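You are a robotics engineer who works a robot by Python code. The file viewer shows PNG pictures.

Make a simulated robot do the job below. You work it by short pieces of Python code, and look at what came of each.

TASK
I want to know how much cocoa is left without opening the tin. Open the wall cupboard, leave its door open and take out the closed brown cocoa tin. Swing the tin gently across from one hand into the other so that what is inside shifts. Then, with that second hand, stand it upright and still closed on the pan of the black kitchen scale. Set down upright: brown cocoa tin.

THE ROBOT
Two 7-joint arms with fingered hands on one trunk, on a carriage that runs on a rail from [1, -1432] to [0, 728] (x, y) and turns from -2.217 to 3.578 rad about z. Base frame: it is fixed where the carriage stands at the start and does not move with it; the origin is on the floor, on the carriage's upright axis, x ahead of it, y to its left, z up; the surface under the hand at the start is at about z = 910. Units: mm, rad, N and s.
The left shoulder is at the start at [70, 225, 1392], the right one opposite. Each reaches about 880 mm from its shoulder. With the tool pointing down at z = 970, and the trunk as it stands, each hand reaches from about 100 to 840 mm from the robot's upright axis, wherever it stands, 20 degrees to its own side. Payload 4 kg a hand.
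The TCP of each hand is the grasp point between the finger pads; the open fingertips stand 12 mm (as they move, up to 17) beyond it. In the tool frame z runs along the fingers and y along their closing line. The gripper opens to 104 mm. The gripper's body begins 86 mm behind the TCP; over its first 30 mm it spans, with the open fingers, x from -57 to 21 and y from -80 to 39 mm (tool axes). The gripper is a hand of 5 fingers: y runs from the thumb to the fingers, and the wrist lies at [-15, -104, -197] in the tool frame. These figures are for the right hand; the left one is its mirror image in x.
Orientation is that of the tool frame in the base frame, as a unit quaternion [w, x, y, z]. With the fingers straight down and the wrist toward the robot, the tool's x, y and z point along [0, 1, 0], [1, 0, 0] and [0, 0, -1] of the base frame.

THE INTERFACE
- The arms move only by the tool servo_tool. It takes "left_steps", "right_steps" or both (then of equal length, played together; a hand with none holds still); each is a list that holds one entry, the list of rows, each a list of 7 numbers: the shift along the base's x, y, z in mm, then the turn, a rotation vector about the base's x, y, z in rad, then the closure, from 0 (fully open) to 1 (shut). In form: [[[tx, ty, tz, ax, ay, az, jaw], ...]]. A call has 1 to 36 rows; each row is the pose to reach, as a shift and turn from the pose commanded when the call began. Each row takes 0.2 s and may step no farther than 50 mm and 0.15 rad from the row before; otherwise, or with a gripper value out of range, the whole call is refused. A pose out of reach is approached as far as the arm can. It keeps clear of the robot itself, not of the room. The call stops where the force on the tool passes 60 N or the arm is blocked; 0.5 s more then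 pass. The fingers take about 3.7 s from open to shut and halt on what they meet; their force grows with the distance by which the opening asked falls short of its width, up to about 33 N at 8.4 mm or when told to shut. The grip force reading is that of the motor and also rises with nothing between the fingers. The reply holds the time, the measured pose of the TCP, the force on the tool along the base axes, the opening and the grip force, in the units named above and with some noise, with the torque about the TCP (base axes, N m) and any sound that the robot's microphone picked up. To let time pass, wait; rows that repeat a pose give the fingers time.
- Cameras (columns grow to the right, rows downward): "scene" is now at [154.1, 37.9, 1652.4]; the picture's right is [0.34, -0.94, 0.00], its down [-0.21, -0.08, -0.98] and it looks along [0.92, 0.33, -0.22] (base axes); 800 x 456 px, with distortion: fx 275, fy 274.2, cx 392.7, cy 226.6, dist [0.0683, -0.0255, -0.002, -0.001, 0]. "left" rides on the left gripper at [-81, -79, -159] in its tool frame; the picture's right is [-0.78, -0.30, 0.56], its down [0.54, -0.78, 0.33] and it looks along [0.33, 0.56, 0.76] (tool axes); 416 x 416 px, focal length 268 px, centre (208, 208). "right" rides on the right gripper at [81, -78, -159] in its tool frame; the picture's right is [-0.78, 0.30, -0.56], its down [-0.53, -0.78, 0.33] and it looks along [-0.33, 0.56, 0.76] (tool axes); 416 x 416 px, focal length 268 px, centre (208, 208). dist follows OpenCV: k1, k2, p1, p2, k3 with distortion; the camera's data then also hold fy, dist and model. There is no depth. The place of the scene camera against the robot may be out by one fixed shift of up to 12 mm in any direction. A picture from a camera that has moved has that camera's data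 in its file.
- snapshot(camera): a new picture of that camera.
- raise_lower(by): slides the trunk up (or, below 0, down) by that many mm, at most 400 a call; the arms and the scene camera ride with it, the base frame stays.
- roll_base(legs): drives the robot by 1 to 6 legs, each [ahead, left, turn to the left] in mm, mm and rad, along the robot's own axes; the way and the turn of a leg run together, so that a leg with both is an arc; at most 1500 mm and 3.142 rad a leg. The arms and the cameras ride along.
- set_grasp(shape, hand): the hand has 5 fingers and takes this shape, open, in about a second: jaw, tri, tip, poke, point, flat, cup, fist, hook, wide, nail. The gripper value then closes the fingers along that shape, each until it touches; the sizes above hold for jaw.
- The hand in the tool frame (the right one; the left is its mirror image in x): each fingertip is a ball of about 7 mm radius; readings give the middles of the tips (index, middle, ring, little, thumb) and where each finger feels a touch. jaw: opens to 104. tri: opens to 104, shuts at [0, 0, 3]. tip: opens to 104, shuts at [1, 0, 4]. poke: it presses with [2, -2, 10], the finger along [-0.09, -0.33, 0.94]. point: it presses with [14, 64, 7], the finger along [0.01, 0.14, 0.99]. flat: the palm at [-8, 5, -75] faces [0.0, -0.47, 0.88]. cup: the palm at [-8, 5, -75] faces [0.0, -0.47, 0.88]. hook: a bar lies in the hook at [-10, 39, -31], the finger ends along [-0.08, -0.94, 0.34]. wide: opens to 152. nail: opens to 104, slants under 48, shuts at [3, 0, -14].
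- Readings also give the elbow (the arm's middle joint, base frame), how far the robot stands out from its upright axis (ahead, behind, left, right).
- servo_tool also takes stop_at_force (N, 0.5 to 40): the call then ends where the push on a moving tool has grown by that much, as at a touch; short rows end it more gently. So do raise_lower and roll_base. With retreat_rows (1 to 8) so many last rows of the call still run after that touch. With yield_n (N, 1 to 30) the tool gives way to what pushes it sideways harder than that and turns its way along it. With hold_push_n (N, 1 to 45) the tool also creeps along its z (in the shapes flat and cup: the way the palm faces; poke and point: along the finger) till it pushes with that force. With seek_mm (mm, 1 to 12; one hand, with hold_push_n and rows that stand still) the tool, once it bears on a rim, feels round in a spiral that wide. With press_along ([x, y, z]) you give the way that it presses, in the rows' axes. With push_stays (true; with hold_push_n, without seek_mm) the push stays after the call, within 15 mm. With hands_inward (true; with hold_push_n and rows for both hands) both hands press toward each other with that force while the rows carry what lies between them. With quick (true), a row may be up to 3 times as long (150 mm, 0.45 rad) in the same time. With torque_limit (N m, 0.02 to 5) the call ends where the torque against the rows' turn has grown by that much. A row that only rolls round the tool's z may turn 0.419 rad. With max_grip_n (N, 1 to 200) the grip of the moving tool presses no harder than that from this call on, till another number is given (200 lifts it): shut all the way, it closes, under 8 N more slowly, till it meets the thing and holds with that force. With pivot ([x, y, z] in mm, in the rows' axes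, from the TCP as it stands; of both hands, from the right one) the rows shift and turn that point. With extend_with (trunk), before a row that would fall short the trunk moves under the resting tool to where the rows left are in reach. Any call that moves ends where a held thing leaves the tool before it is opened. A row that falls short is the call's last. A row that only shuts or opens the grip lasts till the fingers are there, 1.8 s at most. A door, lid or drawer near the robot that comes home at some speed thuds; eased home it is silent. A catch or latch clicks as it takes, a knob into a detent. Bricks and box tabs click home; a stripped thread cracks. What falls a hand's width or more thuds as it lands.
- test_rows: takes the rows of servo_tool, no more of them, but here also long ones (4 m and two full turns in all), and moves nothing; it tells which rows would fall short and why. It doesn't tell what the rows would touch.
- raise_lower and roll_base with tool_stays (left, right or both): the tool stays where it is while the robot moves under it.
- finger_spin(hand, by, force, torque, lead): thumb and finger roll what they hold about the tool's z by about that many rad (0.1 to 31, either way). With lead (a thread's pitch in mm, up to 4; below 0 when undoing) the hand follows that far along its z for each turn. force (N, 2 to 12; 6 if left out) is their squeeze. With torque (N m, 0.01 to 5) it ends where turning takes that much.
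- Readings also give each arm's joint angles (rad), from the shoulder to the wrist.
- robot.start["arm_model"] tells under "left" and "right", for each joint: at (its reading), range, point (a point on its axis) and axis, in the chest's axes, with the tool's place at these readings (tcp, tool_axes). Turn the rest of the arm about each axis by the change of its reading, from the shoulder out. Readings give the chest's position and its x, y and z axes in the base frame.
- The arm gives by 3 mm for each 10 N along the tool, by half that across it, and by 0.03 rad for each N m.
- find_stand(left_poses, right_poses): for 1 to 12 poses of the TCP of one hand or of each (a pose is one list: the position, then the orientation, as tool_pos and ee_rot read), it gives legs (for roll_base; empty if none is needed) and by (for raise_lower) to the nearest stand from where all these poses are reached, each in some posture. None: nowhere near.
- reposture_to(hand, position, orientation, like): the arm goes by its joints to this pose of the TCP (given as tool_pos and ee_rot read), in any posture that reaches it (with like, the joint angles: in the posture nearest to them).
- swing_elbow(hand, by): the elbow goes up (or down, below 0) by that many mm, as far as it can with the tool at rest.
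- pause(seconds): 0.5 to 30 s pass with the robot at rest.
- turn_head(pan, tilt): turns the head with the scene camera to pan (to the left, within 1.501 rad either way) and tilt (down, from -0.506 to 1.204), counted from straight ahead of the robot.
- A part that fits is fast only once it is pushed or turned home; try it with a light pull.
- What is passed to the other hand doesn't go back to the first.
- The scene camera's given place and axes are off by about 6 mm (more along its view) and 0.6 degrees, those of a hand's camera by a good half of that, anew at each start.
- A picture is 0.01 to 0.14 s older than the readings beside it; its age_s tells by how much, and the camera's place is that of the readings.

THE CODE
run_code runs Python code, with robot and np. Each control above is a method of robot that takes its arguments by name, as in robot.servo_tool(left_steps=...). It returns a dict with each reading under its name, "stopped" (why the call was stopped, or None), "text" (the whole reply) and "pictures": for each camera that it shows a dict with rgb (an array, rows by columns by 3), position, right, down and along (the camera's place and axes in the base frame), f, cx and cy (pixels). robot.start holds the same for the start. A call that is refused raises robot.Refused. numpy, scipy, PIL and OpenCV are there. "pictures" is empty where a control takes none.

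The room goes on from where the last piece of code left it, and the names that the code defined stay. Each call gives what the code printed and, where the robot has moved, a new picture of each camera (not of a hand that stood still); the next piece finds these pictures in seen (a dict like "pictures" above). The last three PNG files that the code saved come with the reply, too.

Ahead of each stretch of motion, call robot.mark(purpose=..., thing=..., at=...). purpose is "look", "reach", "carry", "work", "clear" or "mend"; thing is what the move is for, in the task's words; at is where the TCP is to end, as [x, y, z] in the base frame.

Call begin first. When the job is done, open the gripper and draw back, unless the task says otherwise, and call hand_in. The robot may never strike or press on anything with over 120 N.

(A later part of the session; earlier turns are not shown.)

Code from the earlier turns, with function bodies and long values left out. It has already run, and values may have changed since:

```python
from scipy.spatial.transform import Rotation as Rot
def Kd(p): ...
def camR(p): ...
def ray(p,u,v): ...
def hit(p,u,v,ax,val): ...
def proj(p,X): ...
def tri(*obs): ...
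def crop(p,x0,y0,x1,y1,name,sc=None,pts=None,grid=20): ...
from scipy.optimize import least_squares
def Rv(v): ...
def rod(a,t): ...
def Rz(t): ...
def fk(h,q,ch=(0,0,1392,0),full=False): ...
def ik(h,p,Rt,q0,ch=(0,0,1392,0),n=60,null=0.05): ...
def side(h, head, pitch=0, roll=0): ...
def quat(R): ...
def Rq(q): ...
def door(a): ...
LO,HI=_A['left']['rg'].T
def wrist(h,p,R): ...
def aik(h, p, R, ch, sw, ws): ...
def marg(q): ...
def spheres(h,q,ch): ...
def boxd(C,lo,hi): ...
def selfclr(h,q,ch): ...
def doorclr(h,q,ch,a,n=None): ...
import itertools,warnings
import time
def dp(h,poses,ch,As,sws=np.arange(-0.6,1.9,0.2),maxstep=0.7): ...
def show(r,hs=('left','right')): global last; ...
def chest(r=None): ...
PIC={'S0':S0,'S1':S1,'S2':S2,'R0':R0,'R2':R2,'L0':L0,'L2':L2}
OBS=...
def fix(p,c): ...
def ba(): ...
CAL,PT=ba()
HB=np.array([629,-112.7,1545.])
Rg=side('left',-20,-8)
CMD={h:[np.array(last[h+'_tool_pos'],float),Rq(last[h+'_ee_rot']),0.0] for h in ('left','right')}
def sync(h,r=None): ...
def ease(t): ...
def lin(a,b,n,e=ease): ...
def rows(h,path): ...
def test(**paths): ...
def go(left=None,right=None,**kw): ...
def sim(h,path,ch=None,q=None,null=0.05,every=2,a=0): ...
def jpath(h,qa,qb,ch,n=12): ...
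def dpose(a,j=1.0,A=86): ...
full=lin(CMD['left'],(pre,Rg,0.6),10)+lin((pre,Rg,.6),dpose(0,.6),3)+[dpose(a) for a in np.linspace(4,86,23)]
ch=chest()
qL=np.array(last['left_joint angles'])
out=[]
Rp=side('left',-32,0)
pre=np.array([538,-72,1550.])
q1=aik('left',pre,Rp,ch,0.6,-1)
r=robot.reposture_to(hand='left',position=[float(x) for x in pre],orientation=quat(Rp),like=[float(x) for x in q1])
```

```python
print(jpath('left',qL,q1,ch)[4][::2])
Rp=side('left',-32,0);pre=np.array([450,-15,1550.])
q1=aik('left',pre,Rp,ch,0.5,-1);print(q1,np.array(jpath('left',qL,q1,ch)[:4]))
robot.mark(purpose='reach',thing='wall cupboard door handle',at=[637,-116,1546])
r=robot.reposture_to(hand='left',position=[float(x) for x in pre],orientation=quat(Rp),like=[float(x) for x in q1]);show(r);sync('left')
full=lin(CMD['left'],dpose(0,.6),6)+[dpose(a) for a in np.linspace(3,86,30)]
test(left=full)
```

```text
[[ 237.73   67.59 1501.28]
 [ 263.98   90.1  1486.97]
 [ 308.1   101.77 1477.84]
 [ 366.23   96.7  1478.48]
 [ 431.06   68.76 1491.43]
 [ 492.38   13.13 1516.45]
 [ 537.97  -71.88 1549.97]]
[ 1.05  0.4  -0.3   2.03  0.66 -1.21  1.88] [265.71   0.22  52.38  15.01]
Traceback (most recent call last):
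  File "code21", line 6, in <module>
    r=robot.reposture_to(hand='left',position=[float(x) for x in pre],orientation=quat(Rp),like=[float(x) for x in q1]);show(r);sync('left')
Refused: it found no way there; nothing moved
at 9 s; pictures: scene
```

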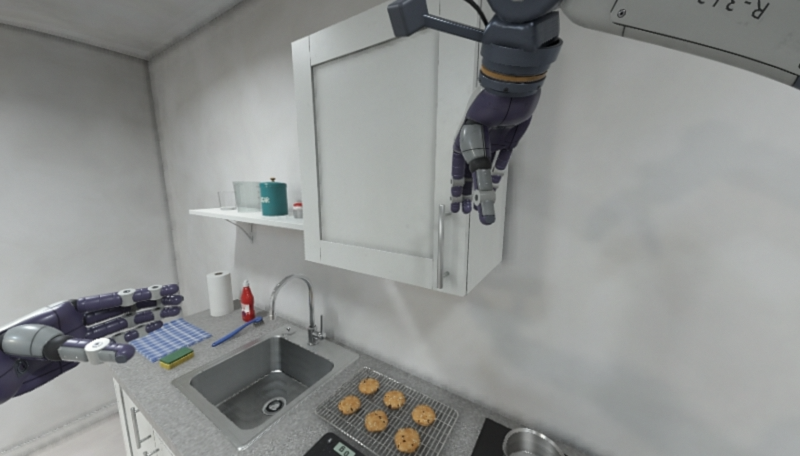

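```python
def bump(a,b,n,dp_,dr,e=lambda t:t,pk=0.4):
    L=lin(a,b,n,e);k=np.log(0.5)/np.log(pk);out=[]
    for (p,R,j),t in zip(L,np.arange(1,n+1)/n):
        s=e(t);w=np.sin(np.pi*s**k);out.append((p+np.array(dp_)*w,Rv(np.array(dr)*w)@R,j))
    return out
def fast(h,path,q,ch,g=0.02,sub=3):
    q=np.array(q,float);mid=(LO+HI)/2;hw=(HI-LO)/2;Q=[]
    for p,Rt,j in path:
        for it in range(sub):
            P,R,pts,axs=fk(h,q,ch,True);E=Rt@R.T
            e=np.r_[(p-P)/300,(E[2,1]-E[1,2])/2,(E[0,2]-E[2,0])/2,(E[1,0]-E[0,1])/2]
            J=np.vstack([np.cross(axs,P-pts).T/300,axs.T]);Ji=J.T@np.linalg.inv(J@J.T+1e-3*np.eye(6))
            q=q+Ji@e/max(1,sub-1-it)+(np.eye(7)-Ji@J)@(-g*((q-mid)/hw)**5)
        Q.append(q)
    return np.array(Q)
pre=HB-Rg[:,2]*100
print(fast('left',lin(CMD['left'],(pre,Rg,.6),10),qL,ch))
rng=np.random.default_rng(0);out=[];t0=time.time()
while time.time()-t0<40:
    dp_=rng.normal(size=3)*[50,50,60]+[0,20,-70];dr=rng.normal(size=3)*0.3
    pa=bump(CMD['left'],(pre,Rg,.6),16,dp_,dr);Q=fast('left',pa,qL,ch)
    if Q[-1,1]<1.2 and Q[-1,5]<0 and min(marg(q) for q in Q)>0.1:
        out.append((np.linalg.norm(dp_)+200*np.linalg.norm(dr),dp_,dr,Q[-1],np.abs(np.diff(np.vstack([qL,Q]),axis=0)).max()))
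out.sort(key=lambda o:o[0]);print(len(out))
for o in out[:12]: print(o)
```

```text
[[ 0.45  1.98 -0.38  2.27  1.61  0.24  1.78]
 [ 0.22  2.05 -0.17  2.29  2.07  0.33  1.4 ]
 [ 0.    2.22 -0.01  2.31  2.29  0.51  1.32]
 [-0.15  2.39  0.13  2.3   2.5   0.67  1.28]
 [-0.26  2.55  0.25  2.27  2.69  0.78  1.26]
 [-0.35  2.68  0.36  2.21  2.86  0.86  1.25]
 [-0.41  2.8   0.45  2.14  3.02  0.9   1.22]
 [-0.47  2.88  0.52  2.06  3.15  0.92  1.18]
 [-0.52  2.93  0.59  1.98  3.24  0.93  1.13]
 [-0.56  2.96  0.64  1.93  3.31  0.94  1.08]]
283
(np.float64(82.83253063399432), array([  5.63,  16.45, -21.57]), array([ 0.03, -0.21, -0.17]), array([ 0.97,  0.02, -0.48,  1.93, -0.03, -1.16,  2.07]), np.float64(0.32682419423670084))
(np.float64(121.38492860080903), array([-30.58, -31.74, -19.93]), array([-0. , -0.2, -0.3]), array([ 1.02,  0.11, -0.56,  1.93, -0.01, -1.16,  2.18]), np.float64(0.34659686918758204))
(np.float64(127.66267182014522), array([ 35.27,  43.52, -82.81]), array([ 0.11, -0.03, -0.07]), array([ 0.96,  0.01, -0.47,  1.93, -0.03, -1.15,  2.05]), np.float64(0.3568494925107757))
(np.float64(131.27066921331007), array([-39.28,  44.06, -13.88]), array([ 0.01, -0.27, -0.22]), array([ 1.01,  0.1 , -0.56,  1.93, -0.01, -1.16,  2.18]), np.float64(0.43448913468792794))
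(np.float64(131.33825913139802), array([-25.16,  63.36, -91.35]), array([ 0.02,  0.05, -0.07]), array([ 1.02,  0.12, -0.57,  1.93, -0.01, -1.16,  2.2 ]), np.float64(0.3158012491742441))
(np.float64(134.31135561576335), array([-14.41,  16.86,  -8.82]), array([-0.44, -0.22, -0.25]), array([ 1.03,  0.14, -0.59,  1.93, -0.  , -1.16,  2.22]), np.float64(0.33950199130460335))
(np.float64(135.41915214986517), array([ -1.65,  18.05, -68.61]), array([-0.03, -0.2 , -0.25]), array([ 1.03,  0.13, -0.58,  1.93, -0.  , -1.16,  2.21]), np.float64(0.3652204205631626))
(np.float64(135.81312349192254), array([  5.7 ,  34.11, -33.16]), array([ 0.02, -0.36, -0.25]), array([ 0.99,  0.06, -0.52,  1.93, -0.02, -1.16,  2.12]), np.float64(0.392466477087006))
(np.float64(136.82815443937665), array([-13.43,   7.43, -88.38]), array([-0.01, -0.1 , -0.22]), array([ 0.99,  0.07, -0.53,  1.93, -0.02, -1.16,  2.14]), np.float64(0.26120482403869905))
(np.float64(137.80275625302914), array([  2.55, -46.76,  -4.49]), array([ 0.12, -0.34, -0.27]), array([ 0.91, -0.1 , -0.39,  1.93, -0.06, -1.15,  1.92]), np.float64(0.2829388922193077))
(np.float64(138.74764310040734), array([ 12.78,  36.26, -59.84]), array([ 0.23, -0.2 , -0.14]), array([ 0.93, -0.06, -0.41,  1.93, -0.05, -1.15,  1.96]), np.float64(0.46940339073110754))
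(np.float64(141.1664166202504), array([ 28.37,  34.08, -24.99]), array([ 0.28, -0.33, -0.11]), array([ 0.89, -0.15, -0.35,  1.93, -0.06, -1.15,  1.86]), np.float64(0.3375883287477517))
at 9 s; pictures: none, as the robot has not moved
```

```python
for dp_,dr in [([-5,25,-60],[0,-.18,-.22]),([-5,35,-85],[0,-.15,-.22]),([0,18,-35],[0,-.2,-.2]),([-5,45,-110],[0,-.1,-.15])]:
    pa=bump(CMD['left'],(pre,Rg,.6),16,dp_,dr);Q=fast('left',pa,qL,ch);print(dp_,Q[-1],min(marg(q) for q in Q))
    test(left=pa+[dpose(0,.6)]+[dpose(a) for a in np.linspace(4,86,19)])
```

```text
[-5, 25, -60] [-0.66  2.84  0.78  1.93  3.32  0.97  0.88] -0.45420624620998806
left hand would fall short: row 14, 15, 16, 17, 18, 19, 20, 21, 27, 28, 29, 30, 31, 32, 33, 34, 35, 36 (row 14: joint 2, 5 at its end (1 is at the shoulder); short by 22.0 mm and 0.052 rad; another posture of the arm reaches the last pose; with extend_with the robot looks for a place from which the rows are in reach)
left fingertips at the last pose, as now bent (base frame): [[266.0, 390.0, 1554.0], [269.0, 389.0, 1537.0], [269.0, 390.0, 1519.0], [255.0, 401.0, 1502.0], [179.0, 312.0, 1548.0]]
[-5, 35, -85] [-0.66  2.85  0.77  1.93  3.32  0.96  0.89] -0.45383753564937823
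left hand would fall short: row 14, 15, 16, 17, 18, 19, 20, 21, 27, 28, 29, 30, 31, 32, 33, 34, 35, 36 (row 14: joint 2, 5 at its end (1 is at the shoulder); short by 20.0 mm and 0.052 rad; another posture of the arm reaches the last pose; with extend_with the robot looks for a place from which the rows are in reach)
left fingertips at the last pose, as now bent (base frame): [[266.0, 390.0, 1554.0], [269.0, 389.0, 1537.0], [269.0, 390.0, 1519.0], [255.0, 401.0, 1502.0], [179.0, 312.0, 1548.0]]
[0, 18, -35] [ 0.98  0.05 -0.51  1.93 -0.02 -1.16  2.1 ] 0.3003048704307516
left hand would fall short: row 14, 15, 16, 17, 18, 19, 20, 21, 27, 28, 29, 30, 31, 32, 33, 34, 35, 36 (row 14: joint 2, 5 at its end (1 is at the shoulder); short by 25.0 mm and 0.07 rad; another posture of the arm reaches the last pose; with extend_with the robot looks for a place from which the rows are in reach)
left fingertips at the last pose, as now bent (base frame): [[266.0, 390.0, 1554.0], [269.0, 389.0, 1537.0], [269.0, 390.0, 1519.0], [255.0, 401.0, 1502.0], [179.0, 312.0, 1548.0]]
[-5, 45, -110] [ 0.97  0.02 -0.49  1.93 -0.03 -1.16  2.07] 0.30658104179530543
every row is in reach
left fingertips at the last pose, as now bent (base frame): [[266.0, 390.0, 1554.0], [269.0, 389.0, 1537.0], [269.0, 390.0, 1519.0], [255.0, 401.0, 1502.0], [179.0, 312.0, 1548.0]]
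at 9 s; pictures: scene
```

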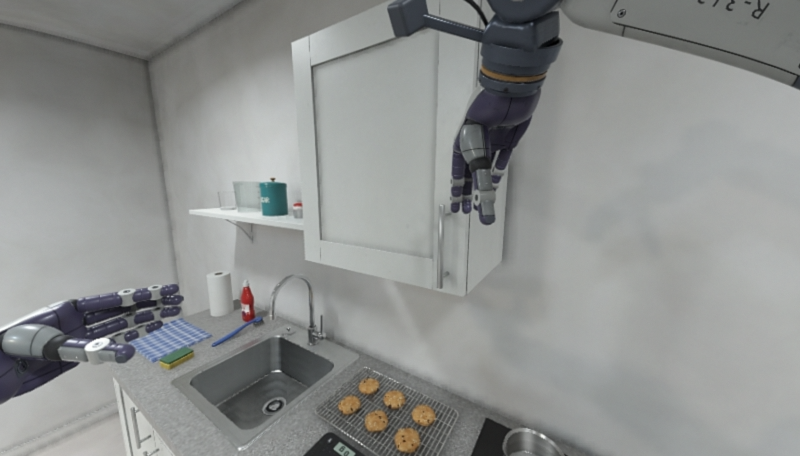

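```python
def ok(**paths):
    t=robot.test_rows(**{h+'_steps':rows(h,p) for h,p in paths.items()})['text'].split('\n')
    t=[l for l in t if 'fingertips' not in l]
    return 'OK' if t[0].startswith('every') else ' | '.join(t)[:400]
for dp_,dr in [([-5,45,-110],[0,-.1,-.15]),([-5,45,-100],[0,-.1,-.15]),([-5,45,-130],[0,-.1,-.15]),([-5,45,-110],[0,0,0]),([-25,60,-110],[0,0,-.1]),([-25,60,-90],[0,0,-.1]),([-25,60,-130],[0,0,-.1]),([-45,70,-110],[0,0,-.1]),([-25,60,-110],[0,-.1,-.2]),([-25,60,-110],[0,.1,0])]:
    pa=bump(CMD['left'],(pre,Rg,.6),20,dp_,dr);Q=fast('left',pa,qL,ch)
    print(dp_,dr,Q[-1],round(np.abs(np.diff(np.vstack([qL,Q]),axis=0)).max(),2),ok(left=pa+[dpose(0,.6)]+[dpose(a) for a in np.linspace(5,86,15)])[:60])
```

```text
[-5, 45, -110] [0, -0.1, -0.15] [ 0.97  0.02 -0.49  1.93 -0.03 -1.16  2.07] 0.18 OK
[-5, 45, -100] [0, -0.1, -0.15] [ 0.98  0.05 -0.51  1.93 -0.02 -1.16  2.11] 0.2 OK
[-5, 45, -130] [0, -0.1, -0.15] [ 0.94 -0.03 -0.44  1.93 -0.04 -1.15  2.  ] 0.17 OK
[-5, 45, -110] [0, 0, 0] [-0.7   2.8   0.83  1.93  3.32  0.98  0.81] 0.4 left hand would fall short: row 16, 17, 18, 19, 20, 21, 22, 
[-25, 60, -110] [0, 0, -0.1] [ 0.98  0.04 -0.5   1.93 -0.02 -1.16  2.1 ] 0.3 OK
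[-25, 60, -90] [0, 0, -0.1] [ 0.99  0.07 -0.53  1.93 -0.02 -1.16  2.14] 0.2 OK
[-25, 60, -130] [0, 0, -0.1] [ 1.7   0.55 -1.42  1.93  3.28  1.1  -0.04] 0.44 OK
[-45, 70, -110] [0, 0, -0.1] [ 1.68  0.55 -1.4   1.93  3.28  1.1  -0.06] 0.59 left hand would fall short: row 17, 18, 19, 20, 21, 22, 23 (
[-25, 60, -110] [0, -0.1, -0.2] [ 1.07  0.19 -0.65  1.93  0.01 -1.16  2.3 ] 0.31 left hand would fall short: row 17, 18, 19, 20, 21, 22, 23, 
[-25, 60, -110] [0, 0.1, 0] [-0.64  2.86  0.76  1.93  3.32  0.96  0.91] 0.27 left hand would fall short: row 15, 16, 17, 18, 19, 20, 21,
at 9 s; pictures: scene
```

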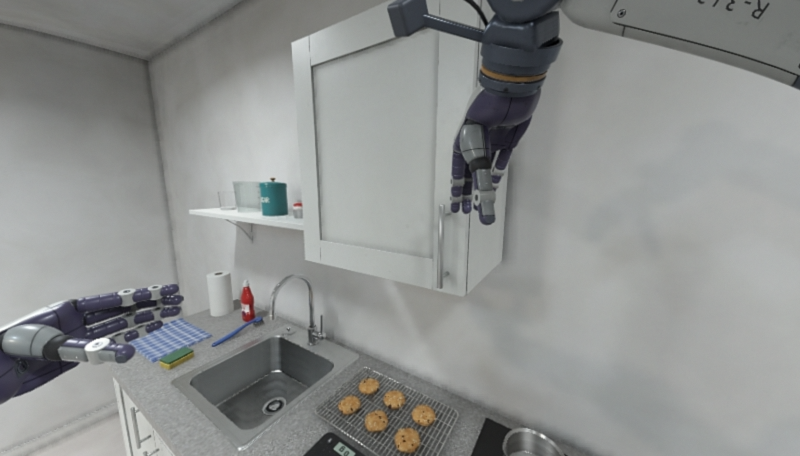

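```python
pre=HB-Rg[:,2]*75
pa=bump(CMD['left'],(pre,Rg,.64),20,[-5,45,-118],[0,-.1,-.15])
res=ok(left=pa+[dpose(0,.6)]+[dpose(a) for a in np.linspace(5,86,15)]);print(res)
if res=='OK':
    robot.mark(purpose='reach',thing='wall cupboard door handle',at=[637,-116,1546])
    r=go(left=pa)
    print(ok(left=[dpose(0,.6)]+[dpose(a) for a in np.linspace(3,86,30)]))
```

```text
OK
t 13.6 stopped: None base [1.2, -422.0, 0.595] chest [-1.4, -422.0, 1391.9]
left pos [558.5, -86.7, 1534.4] rot [0.74, 0.115, 0.649, -0.134] F [-0.5, 0.6, 0.9] T [0.01, -0.04, -0.01] w 36.9 grip 0.1
    q [1.143, 0.18, -0.709, 1.852, 0.017, -1.136, 2.36] elbow [163.3, 18.3, 1268.9]
   left joints allow a turn about the tool's z of [1.222, -1.92]
left err [-0.71  0.6  -0.16] [-0.04  0.51 -0.34]
OK
at 14 s; pictures: scene, left
```

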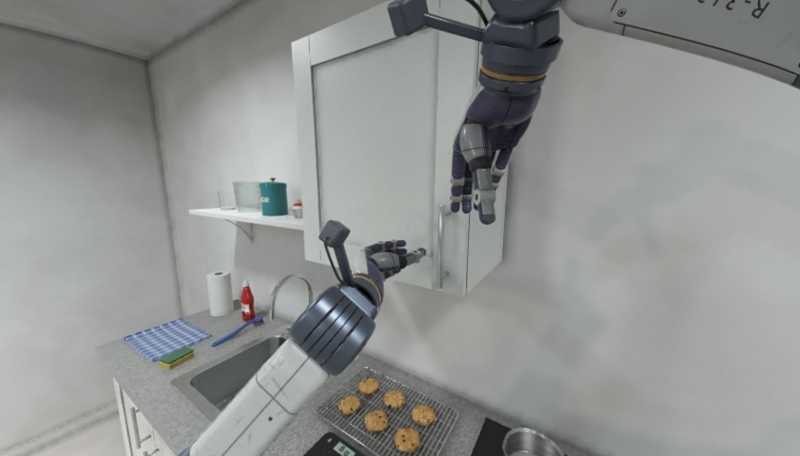

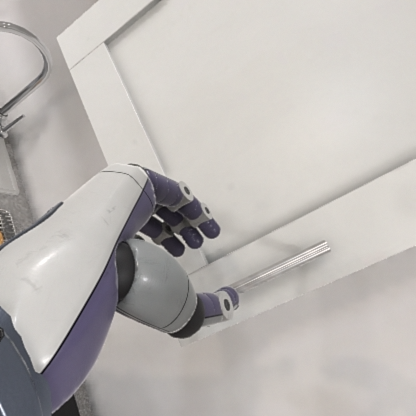

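```python
L3=seen['left'];S3=seen['scene'];R3=robot.snapshot(camera='right')['pictures']['right']
def tips(h,r=None):
    r=r or last;return np.array(r[h+'_tool_pos'])+np.array(r[h+'_fingertips'])@Rq(r[h+'_ee_rot']).T
print(last['left_fingertips'])
X=np.vstack([[PT[n] for n in ('bartop','barbot','upost','lpost','BR','railR')],tips('left')])
crop(L3,150,190,350,360,'a.png',pts=proj(fix(L3,CAL['L']),X))
crop(R3,60,0,290,220,'b.png',pts=proj(fix(R3,CAL['R']),X))
crop(S3,350,190,490,310,'c.png',pts=proj(fix(S3,CAL['S']),np.vstack([X,tips('right')])))
```

```text
[[-6.5, 24.6, 4.1], [10.4, 25.9, 4.2], [27.3, 25.9, -0.5], [42.1, 28.1, -11.6], [-0.8, -27.2, 3.0]]
at 14 s; pictures: a.png, b.png, c.png
```

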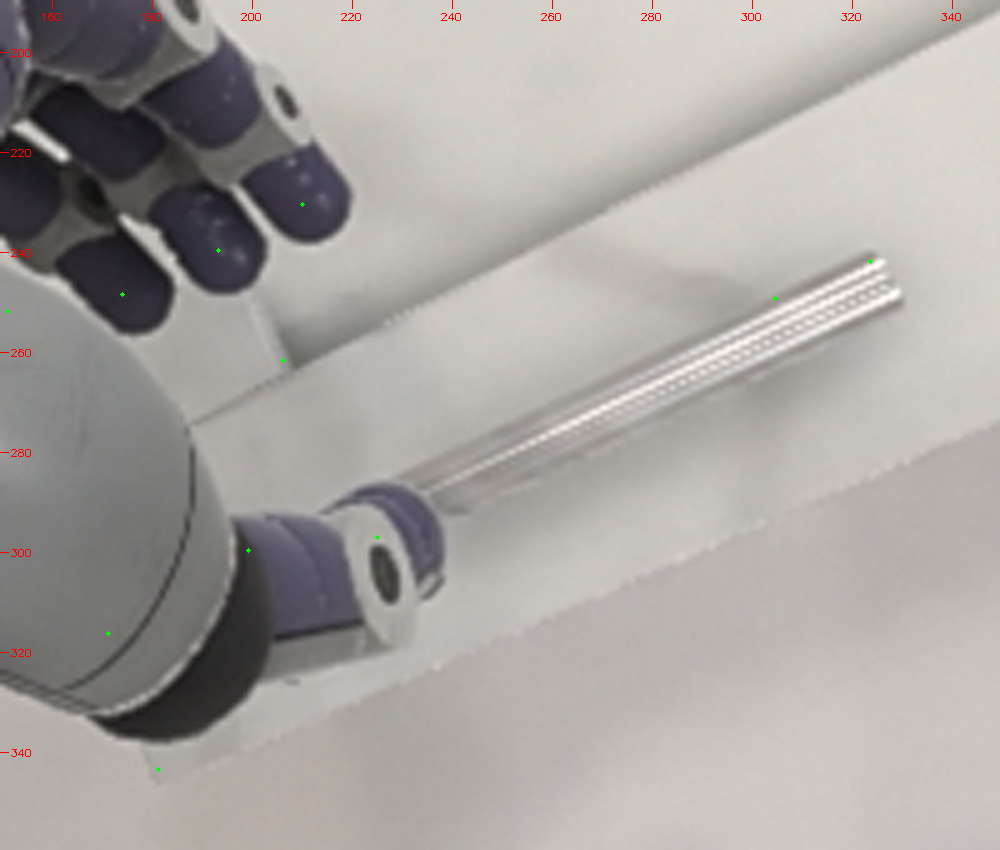

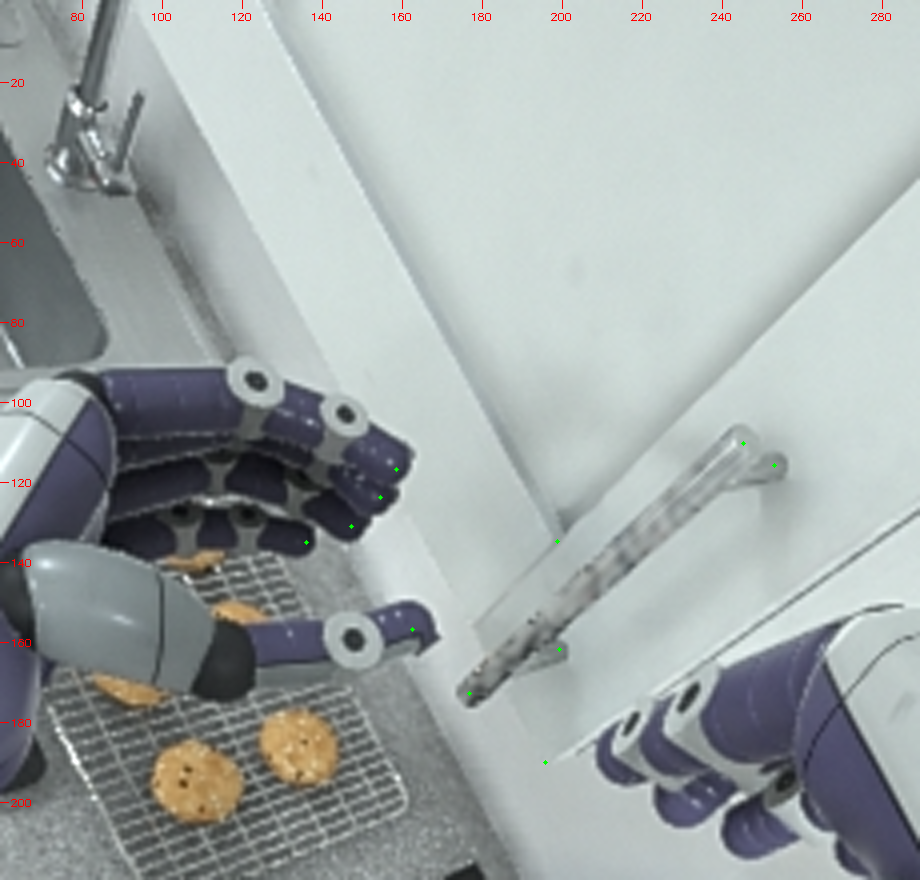

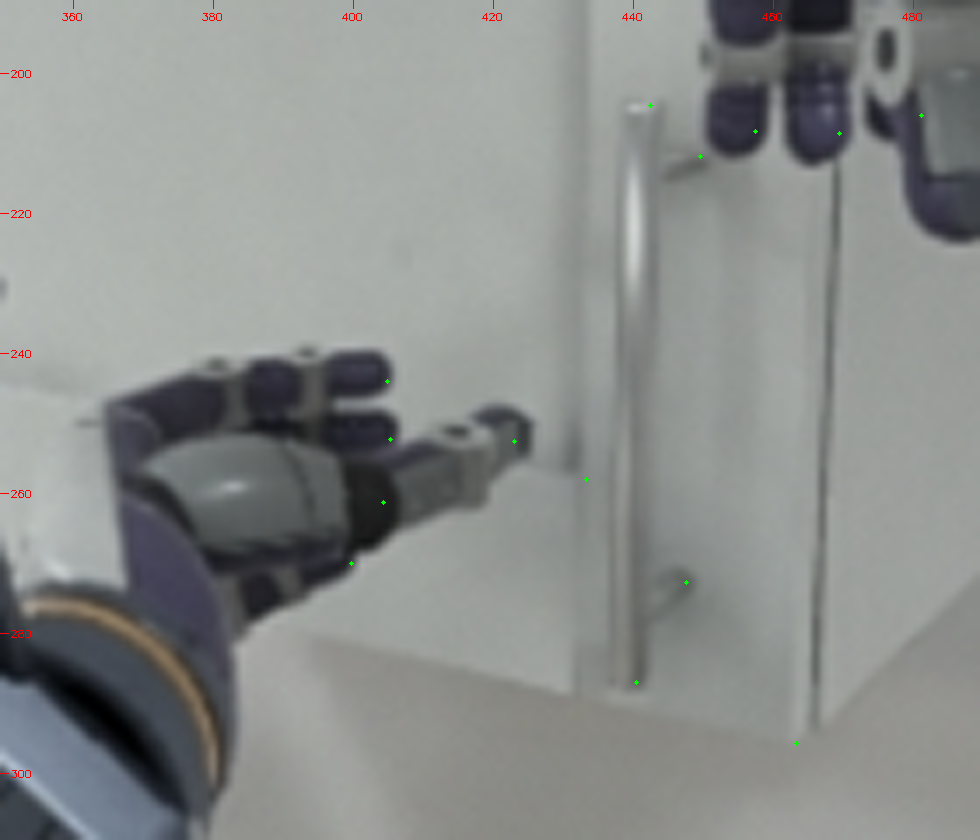

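```python
PIC.update(L3=L3,R3=R3,S3=S3)
OBS['bartop']+=[('L3',326.5,246),('R3',245,110),('S3',441,204.5)];OBS['BR']+=[('L3',181,346),('S3',462.5,295)];OBS['railR']+=[('L3',207,264)]
OBS['barbot']+=[('R3',177.5,172.3),('S3',439,286.7)]
tl,tr=tips('left'),tips('right')
KN=[('L3',tl[0],211.5,229.5),('L3',tl[1],194.5,240),('L3',tl[2],176.5,248.3),('R3',tl[0],158,115),('R3',tl[2],146.5,130),('R3',tl[3],134.5,134),('S3',tl[0],402.3,243),('S3',tl[1],403.3,251.3),('S3',tr[0],454.7,207.3),('S3',tr[1],466,208.3)]
def ba():
    names=list(OBS);X0=np.array([tri(*[(PIC[k],u,v) for k,u,v in OBS[n]])[0] for n in names])
    sig=np.array([8,8,9,.008,.008,.008]+[3,3,4,.005,.005,.005]*2)
    def f(x):
        c=(x[:18]*sig).reshape(3,6);C=dict(zip('SRL',c));pp={k:fix(p,C[k[0]]) for k,p in PIC.items()}
        e=[x[:18]]
        for n,X in zip(names,x[18:].reshape(-1,3)):
            for k,u,v in OBS[n]: e.append((proj(pp[k],X)[0]-[u,v])/0.8)
        for k,X,u,v in KN: e.append((proj(pp[k],X)[0]-[u,v])/1.0)
        return np.concatenate(e)
    s=least_squares(f,np.r_[np.zeros(18),X0.ravel()],loss='soft_l1')
    c=(s.x[:18]*sig).reshape(3,6);print('rms px',0.8*np.sqrt(np.mean(s.fun[18:]**2)));print(c*[1,1,1,57.3,57.3,57.3])
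    return dict(zip('SRL',c)),dict(zip(names,s.x[18:].reshape(-1,3)))
CAL,PT=ba()
for n in PT: print(n,PT[n])
```

```text
rms px 0.5426334989500691
[[ 6.83  5.47  4.99 -0.41 -0.19 -0.01]
 [ 2.57  6.33 -6.11  0.   -0.07 -0.5 ]
 [-1.62 -1.11 -1.49 -0.09  0.08 -0.13]]
upost [ 665.59 -114.81 1594.93]
lpost [ 665.91 -114.33 1465.95]
barbot [ 628.56 -115.07 1447.24]
bartop [ 628.69 -114.73 1612.93]
BR [ 666.11 -148.91 1423.61]
railR [ 667.65  -79.92 1492.22]
railRb [ 665.83  -80.73 1422.7 ]
BL [ 669.38  349.2  1417.52]
railL [ 666.72  277.27 1490.19]
railLb [ 670.25  279.43 1417.53]
d1 [624.69 177.62 929.08]
d2 [623.93 115.6  930.2 ]
d3 [600.29 115.77 924.48]
d4 [598.52 177.92 926.75]
logo [439.41 146.21 918.65]
T [611.32 202.19 929.2 ]
drain [708.68 634.53 759.41]
at 14 s; pictures: none, as the robot has not moved
```

```python
HG=np.array([677,346,1543.]);HB=np.array([628.7,-114.9,1543.]);DEP=8
g=dpose(0,.66)
pa=lin(CMD['left'],g,6)+[(g[0],g[1],1.0)]*3
robot.mark(purpose='reach',thing='wall cupboard door handle',at=[float(x) for x in g[0]])
r=go(left=pa,max_grip_n=20);print(r['left_fingertips'])
R4=robot.snapshot(camera='right')['pictures']['right'];crop(R4,110,40,290,220,'a.png')
```

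```text
t 17.2 stopped: None base [1.2, -422.0, 0.595] chest [1.8, -422.4, 1392.2]
left pos [639.5, -119.2, 1545.2] rot [0.74, 0.118, 0.648, -0.133] F [2.7, -2.2, 0.4] T [0.14, -0.04, -0.01] w 1.0 grip 19.9
    q [1.241, -0.002, -0.761, 1.536, -0.079, -1.011, 2.398] elbow [210.0, -23.3, 1295.3]
   left_mean force [2.31, -2.31, 0.81]
   left_touch [[-5.0, 4.4, -3.9], None, [28.2, 5.3, -11.2], [42.9, 5.5, -13.3], [-0.8, -3.4, -5.8]]
   right_mean force [0.05, -0.09, -0.3]
   left joints allow a turn about the tool's z of [1.047, -1.92]
left err [ 3.36 -1.59  1.09] [ 0.27  0.37 -0.49]
[[-5.7, 3.6, 2.9], [12.1, 1.9, 0.6], [27.7, 1.3, -0.3], [43.2, 9.9, -12.4], [0.2, -4.5, 0.7]]
at 17 s; pictures: scene, left, a.png
```

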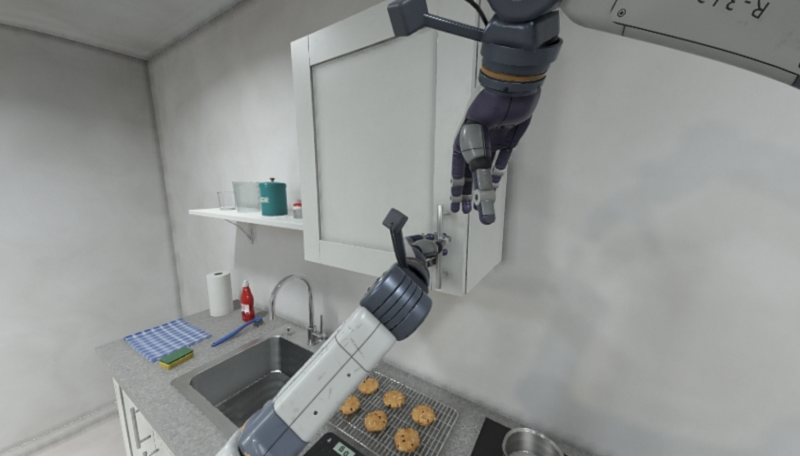

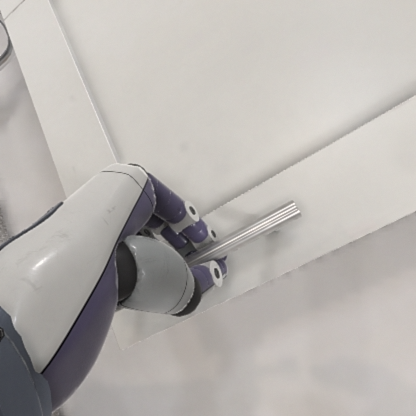

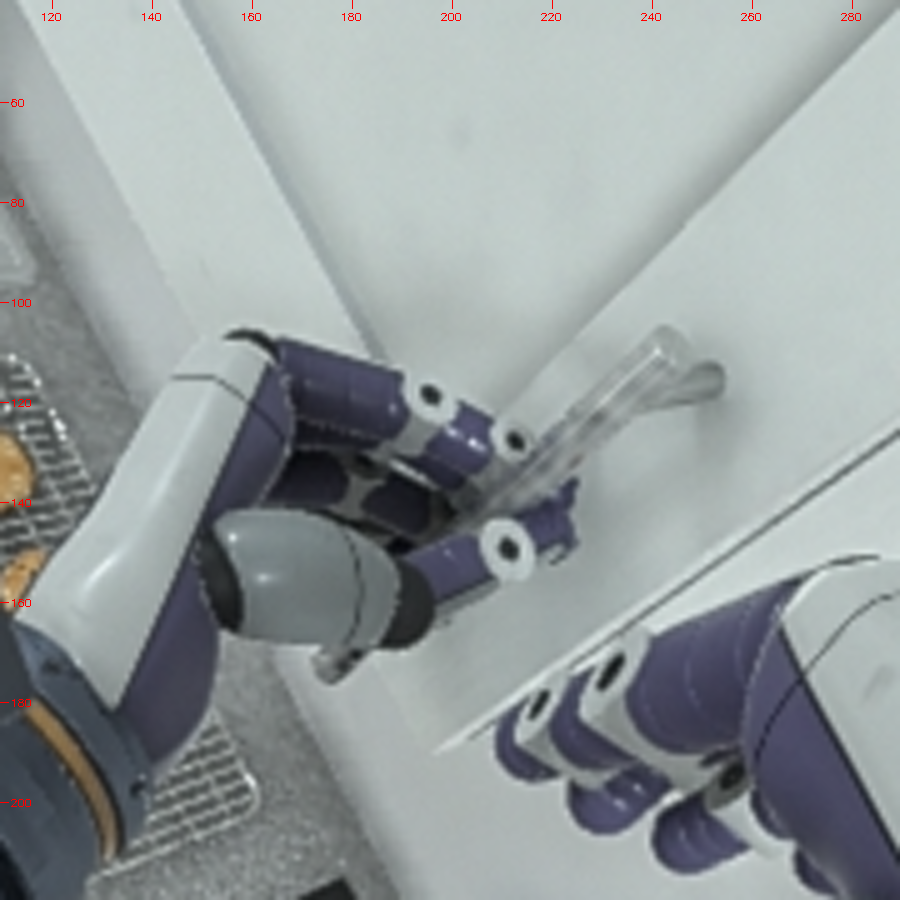

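```python
DEP=11.3;sync('left');print(dpose(0)[0],CMD['left'][0])
As=45*ease(np.arange(1,21)/20)
pa=[dpose(a) for a in As]
print(ok(left=pa+[dpose(a) for a in np.linspace(48,86,14)]))
robot.mark(purpose='work',thing='wall cupboard door',at=[float(x) for x in dpose(86)[0]])
r=go(left=pa,yield_n=8);print(r['left_fingertips'])
```

```text
[ 639.22 -118.73 1544.57] [ 639.5 -119.2 1545.2]
OK
t 21.7 stopped: None base [1.2, -421.9, 0.595] chest [-2.8, -423.3, 1392.7]
left pos [316.4, 41.8, 1546.0] rot [0.667, 0.306, 0.579, -0.355] F [-6.1, -5.3, -0.3] T [0.01, -0.06, 0.02] w 0.0 grip 19.9
    q [0.799, 0.944, -0.119, 1.937, 1.848, -0.796, 1.333] elbow [-95.4, 120.2, 1266.2]
   left_touch [[-6.5, 5.9, -11.6], None, [27.7, 3.7, -12.0], [42.7, 6.1, -15.8], [-0.9, -3.4, -6.8]]
   left joints allow a turn about the tool's z of [3.316, -2.443]
left err [-6.69 -3.1   1.43] [-0.23  0.04  0.79]
[[-5.7, 3.6, 2.9], [10.1, 1.7, 0.9], [26.8, 0.3, -0.5], [42.4, 9.1, -11.7], [0.2, -4.8, 2.1]]
at 22 s; pictures: scene, right, left
```

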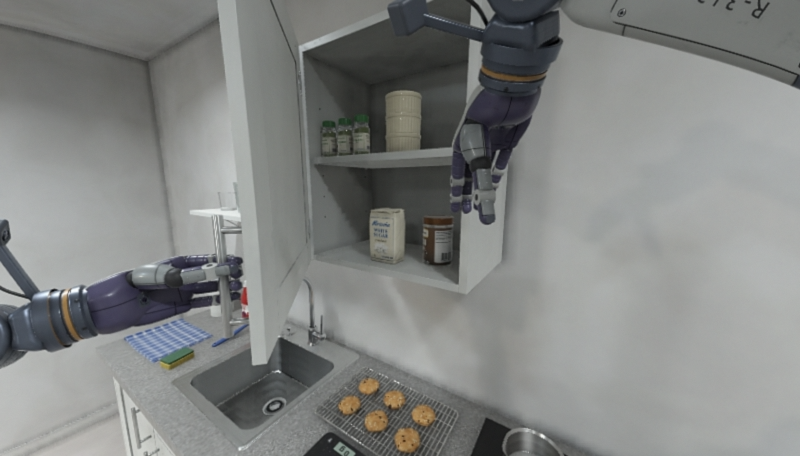

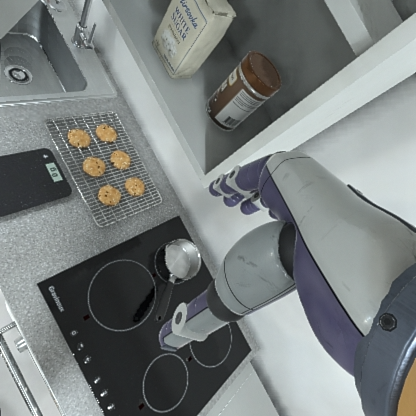

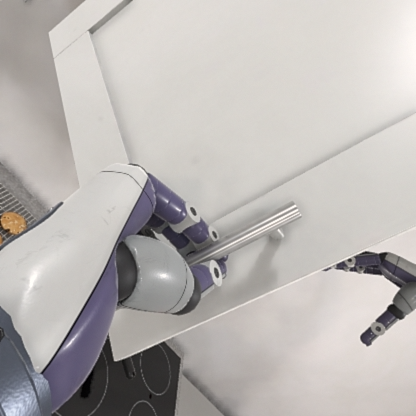

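```python
P5=dict(seen)
HG=np.array([665.5,348,1543.5]);HB[2]=1543.5
aa=np.arange(40,50,0.1);a0=aa[np.argmin([np.linalg.norm(dpose(a)[0]-CMD['left'][0]) for a in aa])];print(a0,dpose(a0)[0],CMD['left'][0])
for A in (88,87,86,85,83):
    As=a0+(A-a0)*ease(np.arange(1,19)/18);pa=[dpose(a,A=A) for a in As];res=ok(left=pa);print(A,res,np.linalg.norm(wrist('left',*pa[-1][:2])-fk('left',qL,chest(),True)[2][1]))
    if res=='OK':break
if res=='OK':
    robot.mark(purpose='work',thing='wall cupboard door',at=[float(x) for x in pa[-1][0]])
    r=go(left=pa,yield_n=8);print(r['left_fingertips'])
```

```text
45.60000000000008 [ 315.13   41.04 1545.07] [ 316.4   41.8 1546. ]
88 OK 652.5416591975875
t 25.9 stopped: None base [1.2, -421.9, 0.595] chest [2.3, -421.9, 1391.4]
left pos [213.8, 363.6, 1543.9] rot [0.683, 0.277, 0.593, -0.323] F [5.9, -0.4, 1.0] T [0.03, -0.12, -0.13] w 1.0 grip 20.5
    q [1.546, 0.89, -0.178, 0.382, 1.911, -1.593, 0.456] elbow [-37.0, 141.0, 1404.5]
   left_touch [[-6.2, 10.1, -17.0], None, None, [45.2, 10.0, -23.8], None]
   left joints allow a turn about the tool's z of [0.524, -0.175]
left err [ 5.01  3.55 -1.17] [-0.32  0.08 -0.39]
[[-3.6, 7.4, 3.6], [11.1, 3.6, 1.4], [27.0, -0.4, -0.7], [42.3, 7.8, -11.3], [1.6, -0.8, -0.8]]
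at 26 s; pictures: scene, right, left
```

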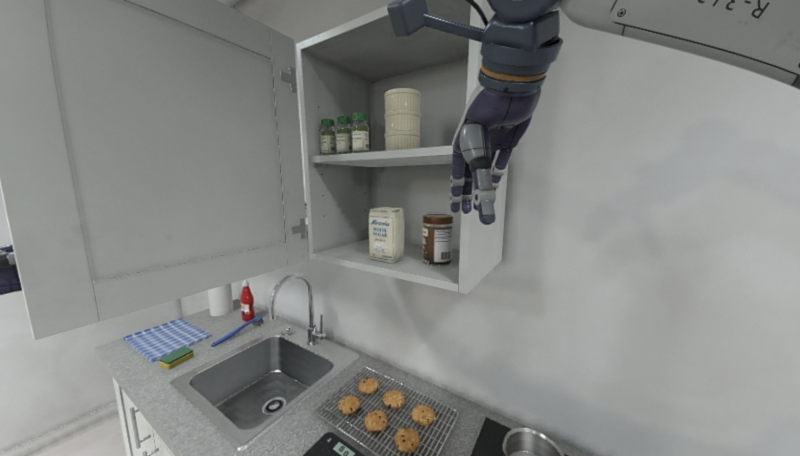

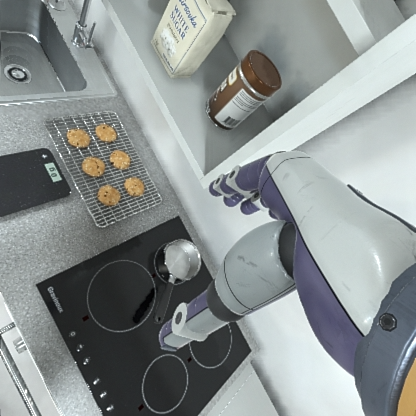

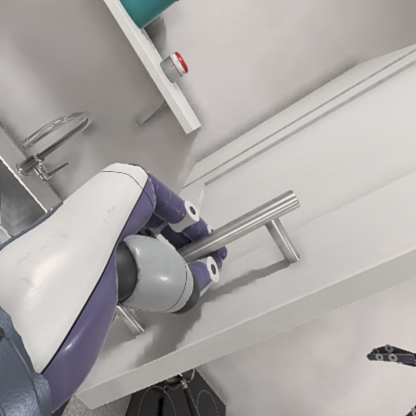

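```python
P6=dict(seen);S6=fix(P6['scene'],CAL['S']);R6=fix(P6['right'],CAL['R']);L6=fix(P6['left'],CAL['L'])
crop(S6,355,190,475,300,'a.png',grid=10)
crop(R6,140,0,320,180,'b.png',grid=10)
crop(S6,290,100,510,310,'c.png',grid=10)
```

```text
at 26 s; pictures: a.png, b.png, c.png
```

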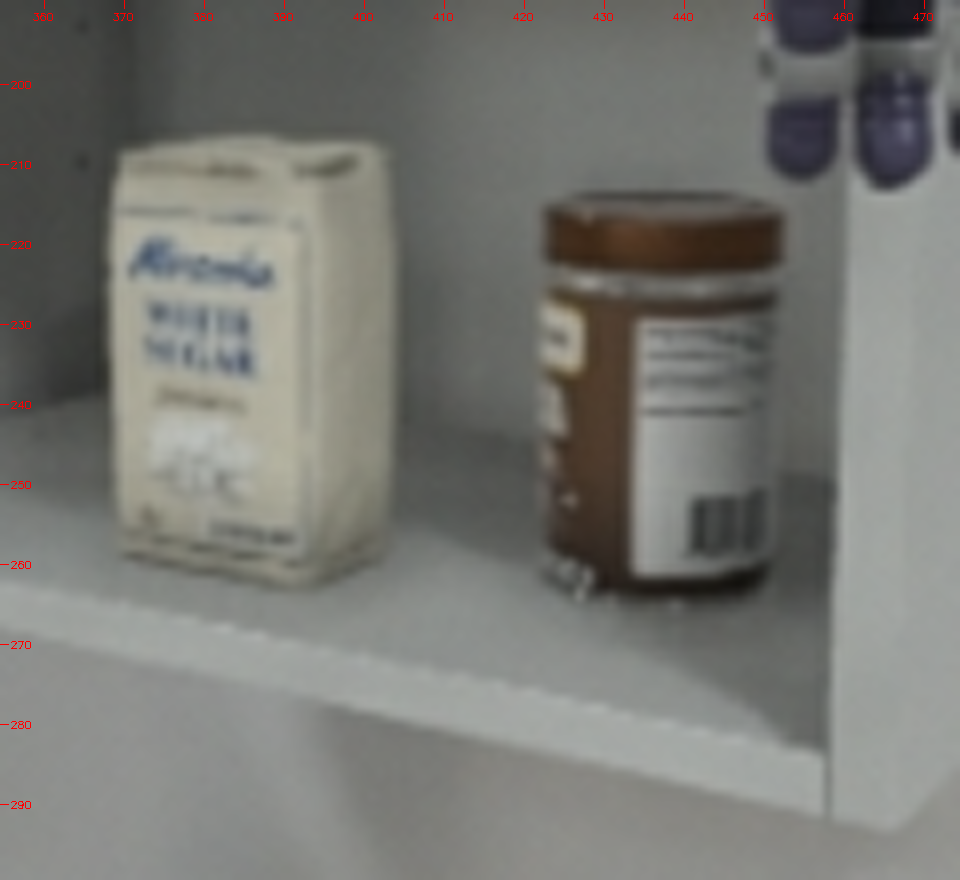

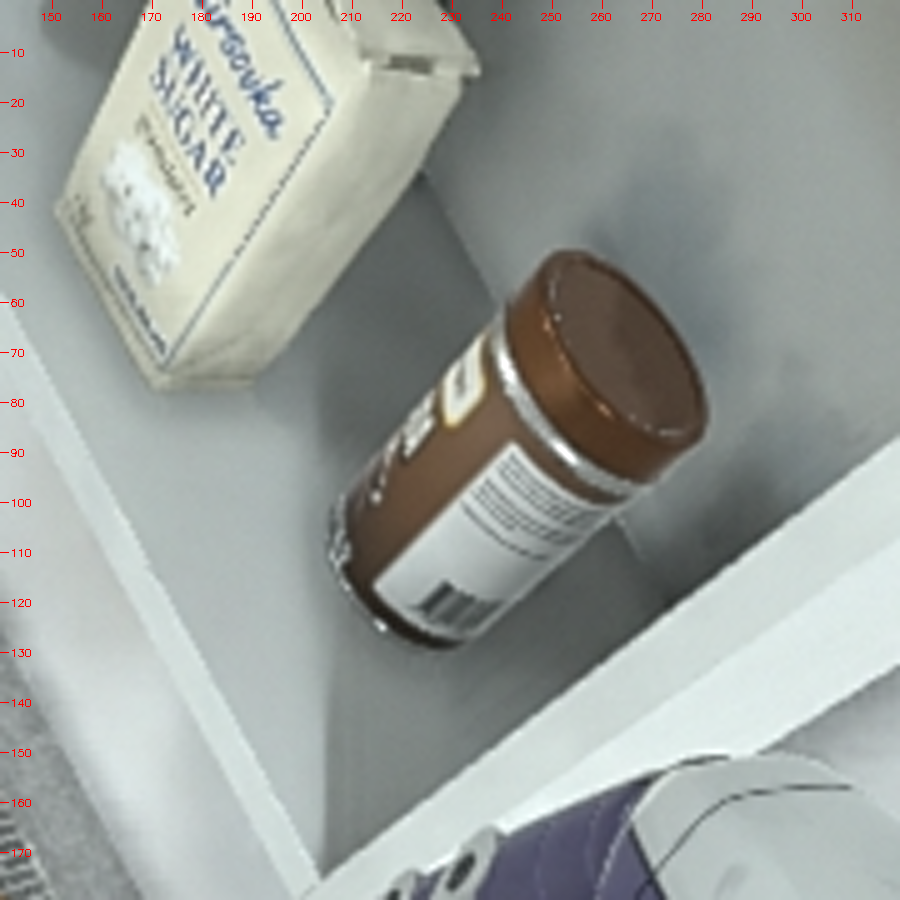

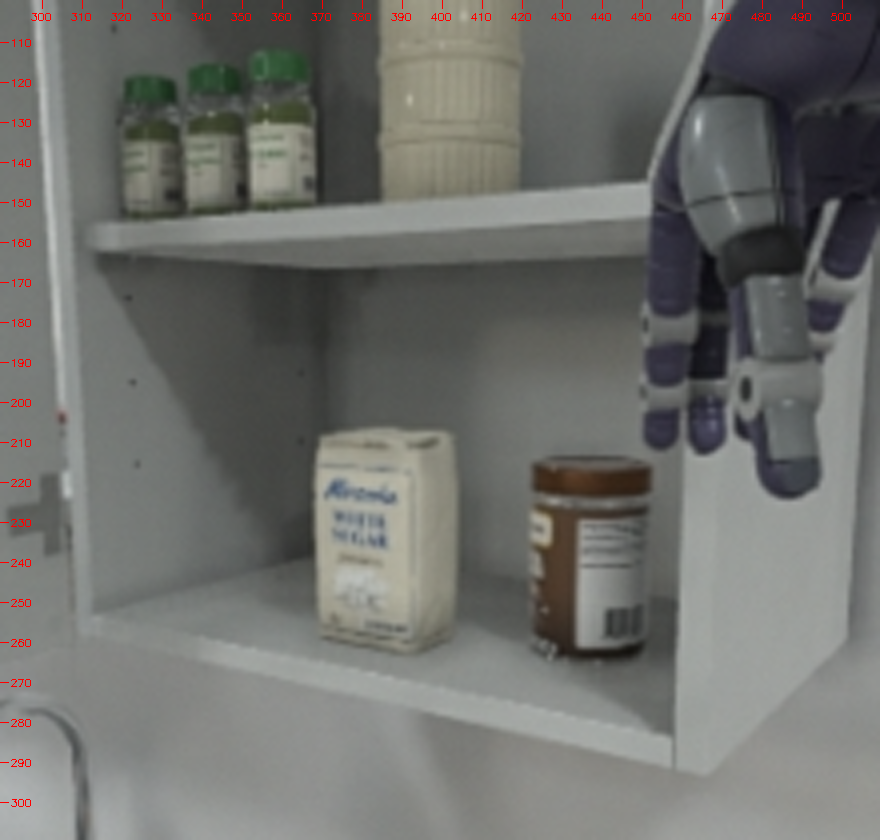

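```python
print('lid centre',tri((S6,437.5,215),(R6,264.7,68.3)))
print('label TL',tri((S6,434.2,229.5),(R6,242,88)),'label BL',tri((S6,433.8,261),(R6,214.5,116.3)))
print('floor corner',tri((S6,458,284),(R6,204.3,174.5)))
print('sugar FR bottom',tri((S6,393.5,263),(R6,171.5,77.3)),'frame TR',tri((S6,392.3,217),(R6,205.5,20)))
for uv in [(150.5,42),(171.5,77.3),(190,77)]: print('sugar',hit(R6,*uv,2,1440))
print('shelf',hit(S6,450,153.5,0,700),hit(S6,315,162.5,0,700),hit(S6,315,162.5,1,332),'back',hit(S6,501,259,1,-150))
def circ(c,r,z,n=36): 
    t=np.linspace(0,2*np.pi,n,endpoint=False);return np.c_[c[0]+r*np.cos(t),c[1]+r*np.sin(t),np.full(n,z)]
c=tri((S6,437.5,215),(R6,264.7,68.3))[0]
X=np.vstack([circ(c,40,c[2]),circ(c,40,c[2]-19),circ(c,38.5,1440)])
crop(S6,400,190,475,280,'a.png',grid=10,pts=proj(S6,X));crop(R6,190,30,300,140,'b.png',grid=10,pts=proj(R6,X))
print('door corner',hit(S6,36,339,2,1422))
```

```text
lid centre (array([ 804.1,  -26. , 1569. ]), [0.5, 0.5])
label TL (array([ 766.4,  -36.6, 1536.7]), [1.4, 1.4]) label BL (array([ 769.4,  -35.9, 1453.6]), [1.2, 1.2])
floor corner (array([ 688. , -132.6, 1438.3]), [1.2, 1.2])
sugar FR bottom (array([ 727.2,   61.3, 1442.2]), [1.0, 1.0]) frame TR (array([ 720.3,   60.5, 1566.4]), [0.6, 0.6])
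sugar [ 724.82  138.98 1440.  ]
sugar [ 729.96   62.06 1440.  ]
sugar [ 777.49   61.54 1440.  ]
shelf [ 700.    -98.56 1712.75] [ 700.    320.6  1710.79] [ 709.69  332.   1711.78] back [ 981.53 -150.   1427.65]
door corner [ 168.8   319.85 1422.  ]
at 26 s; pictures: a.png, b.png
```

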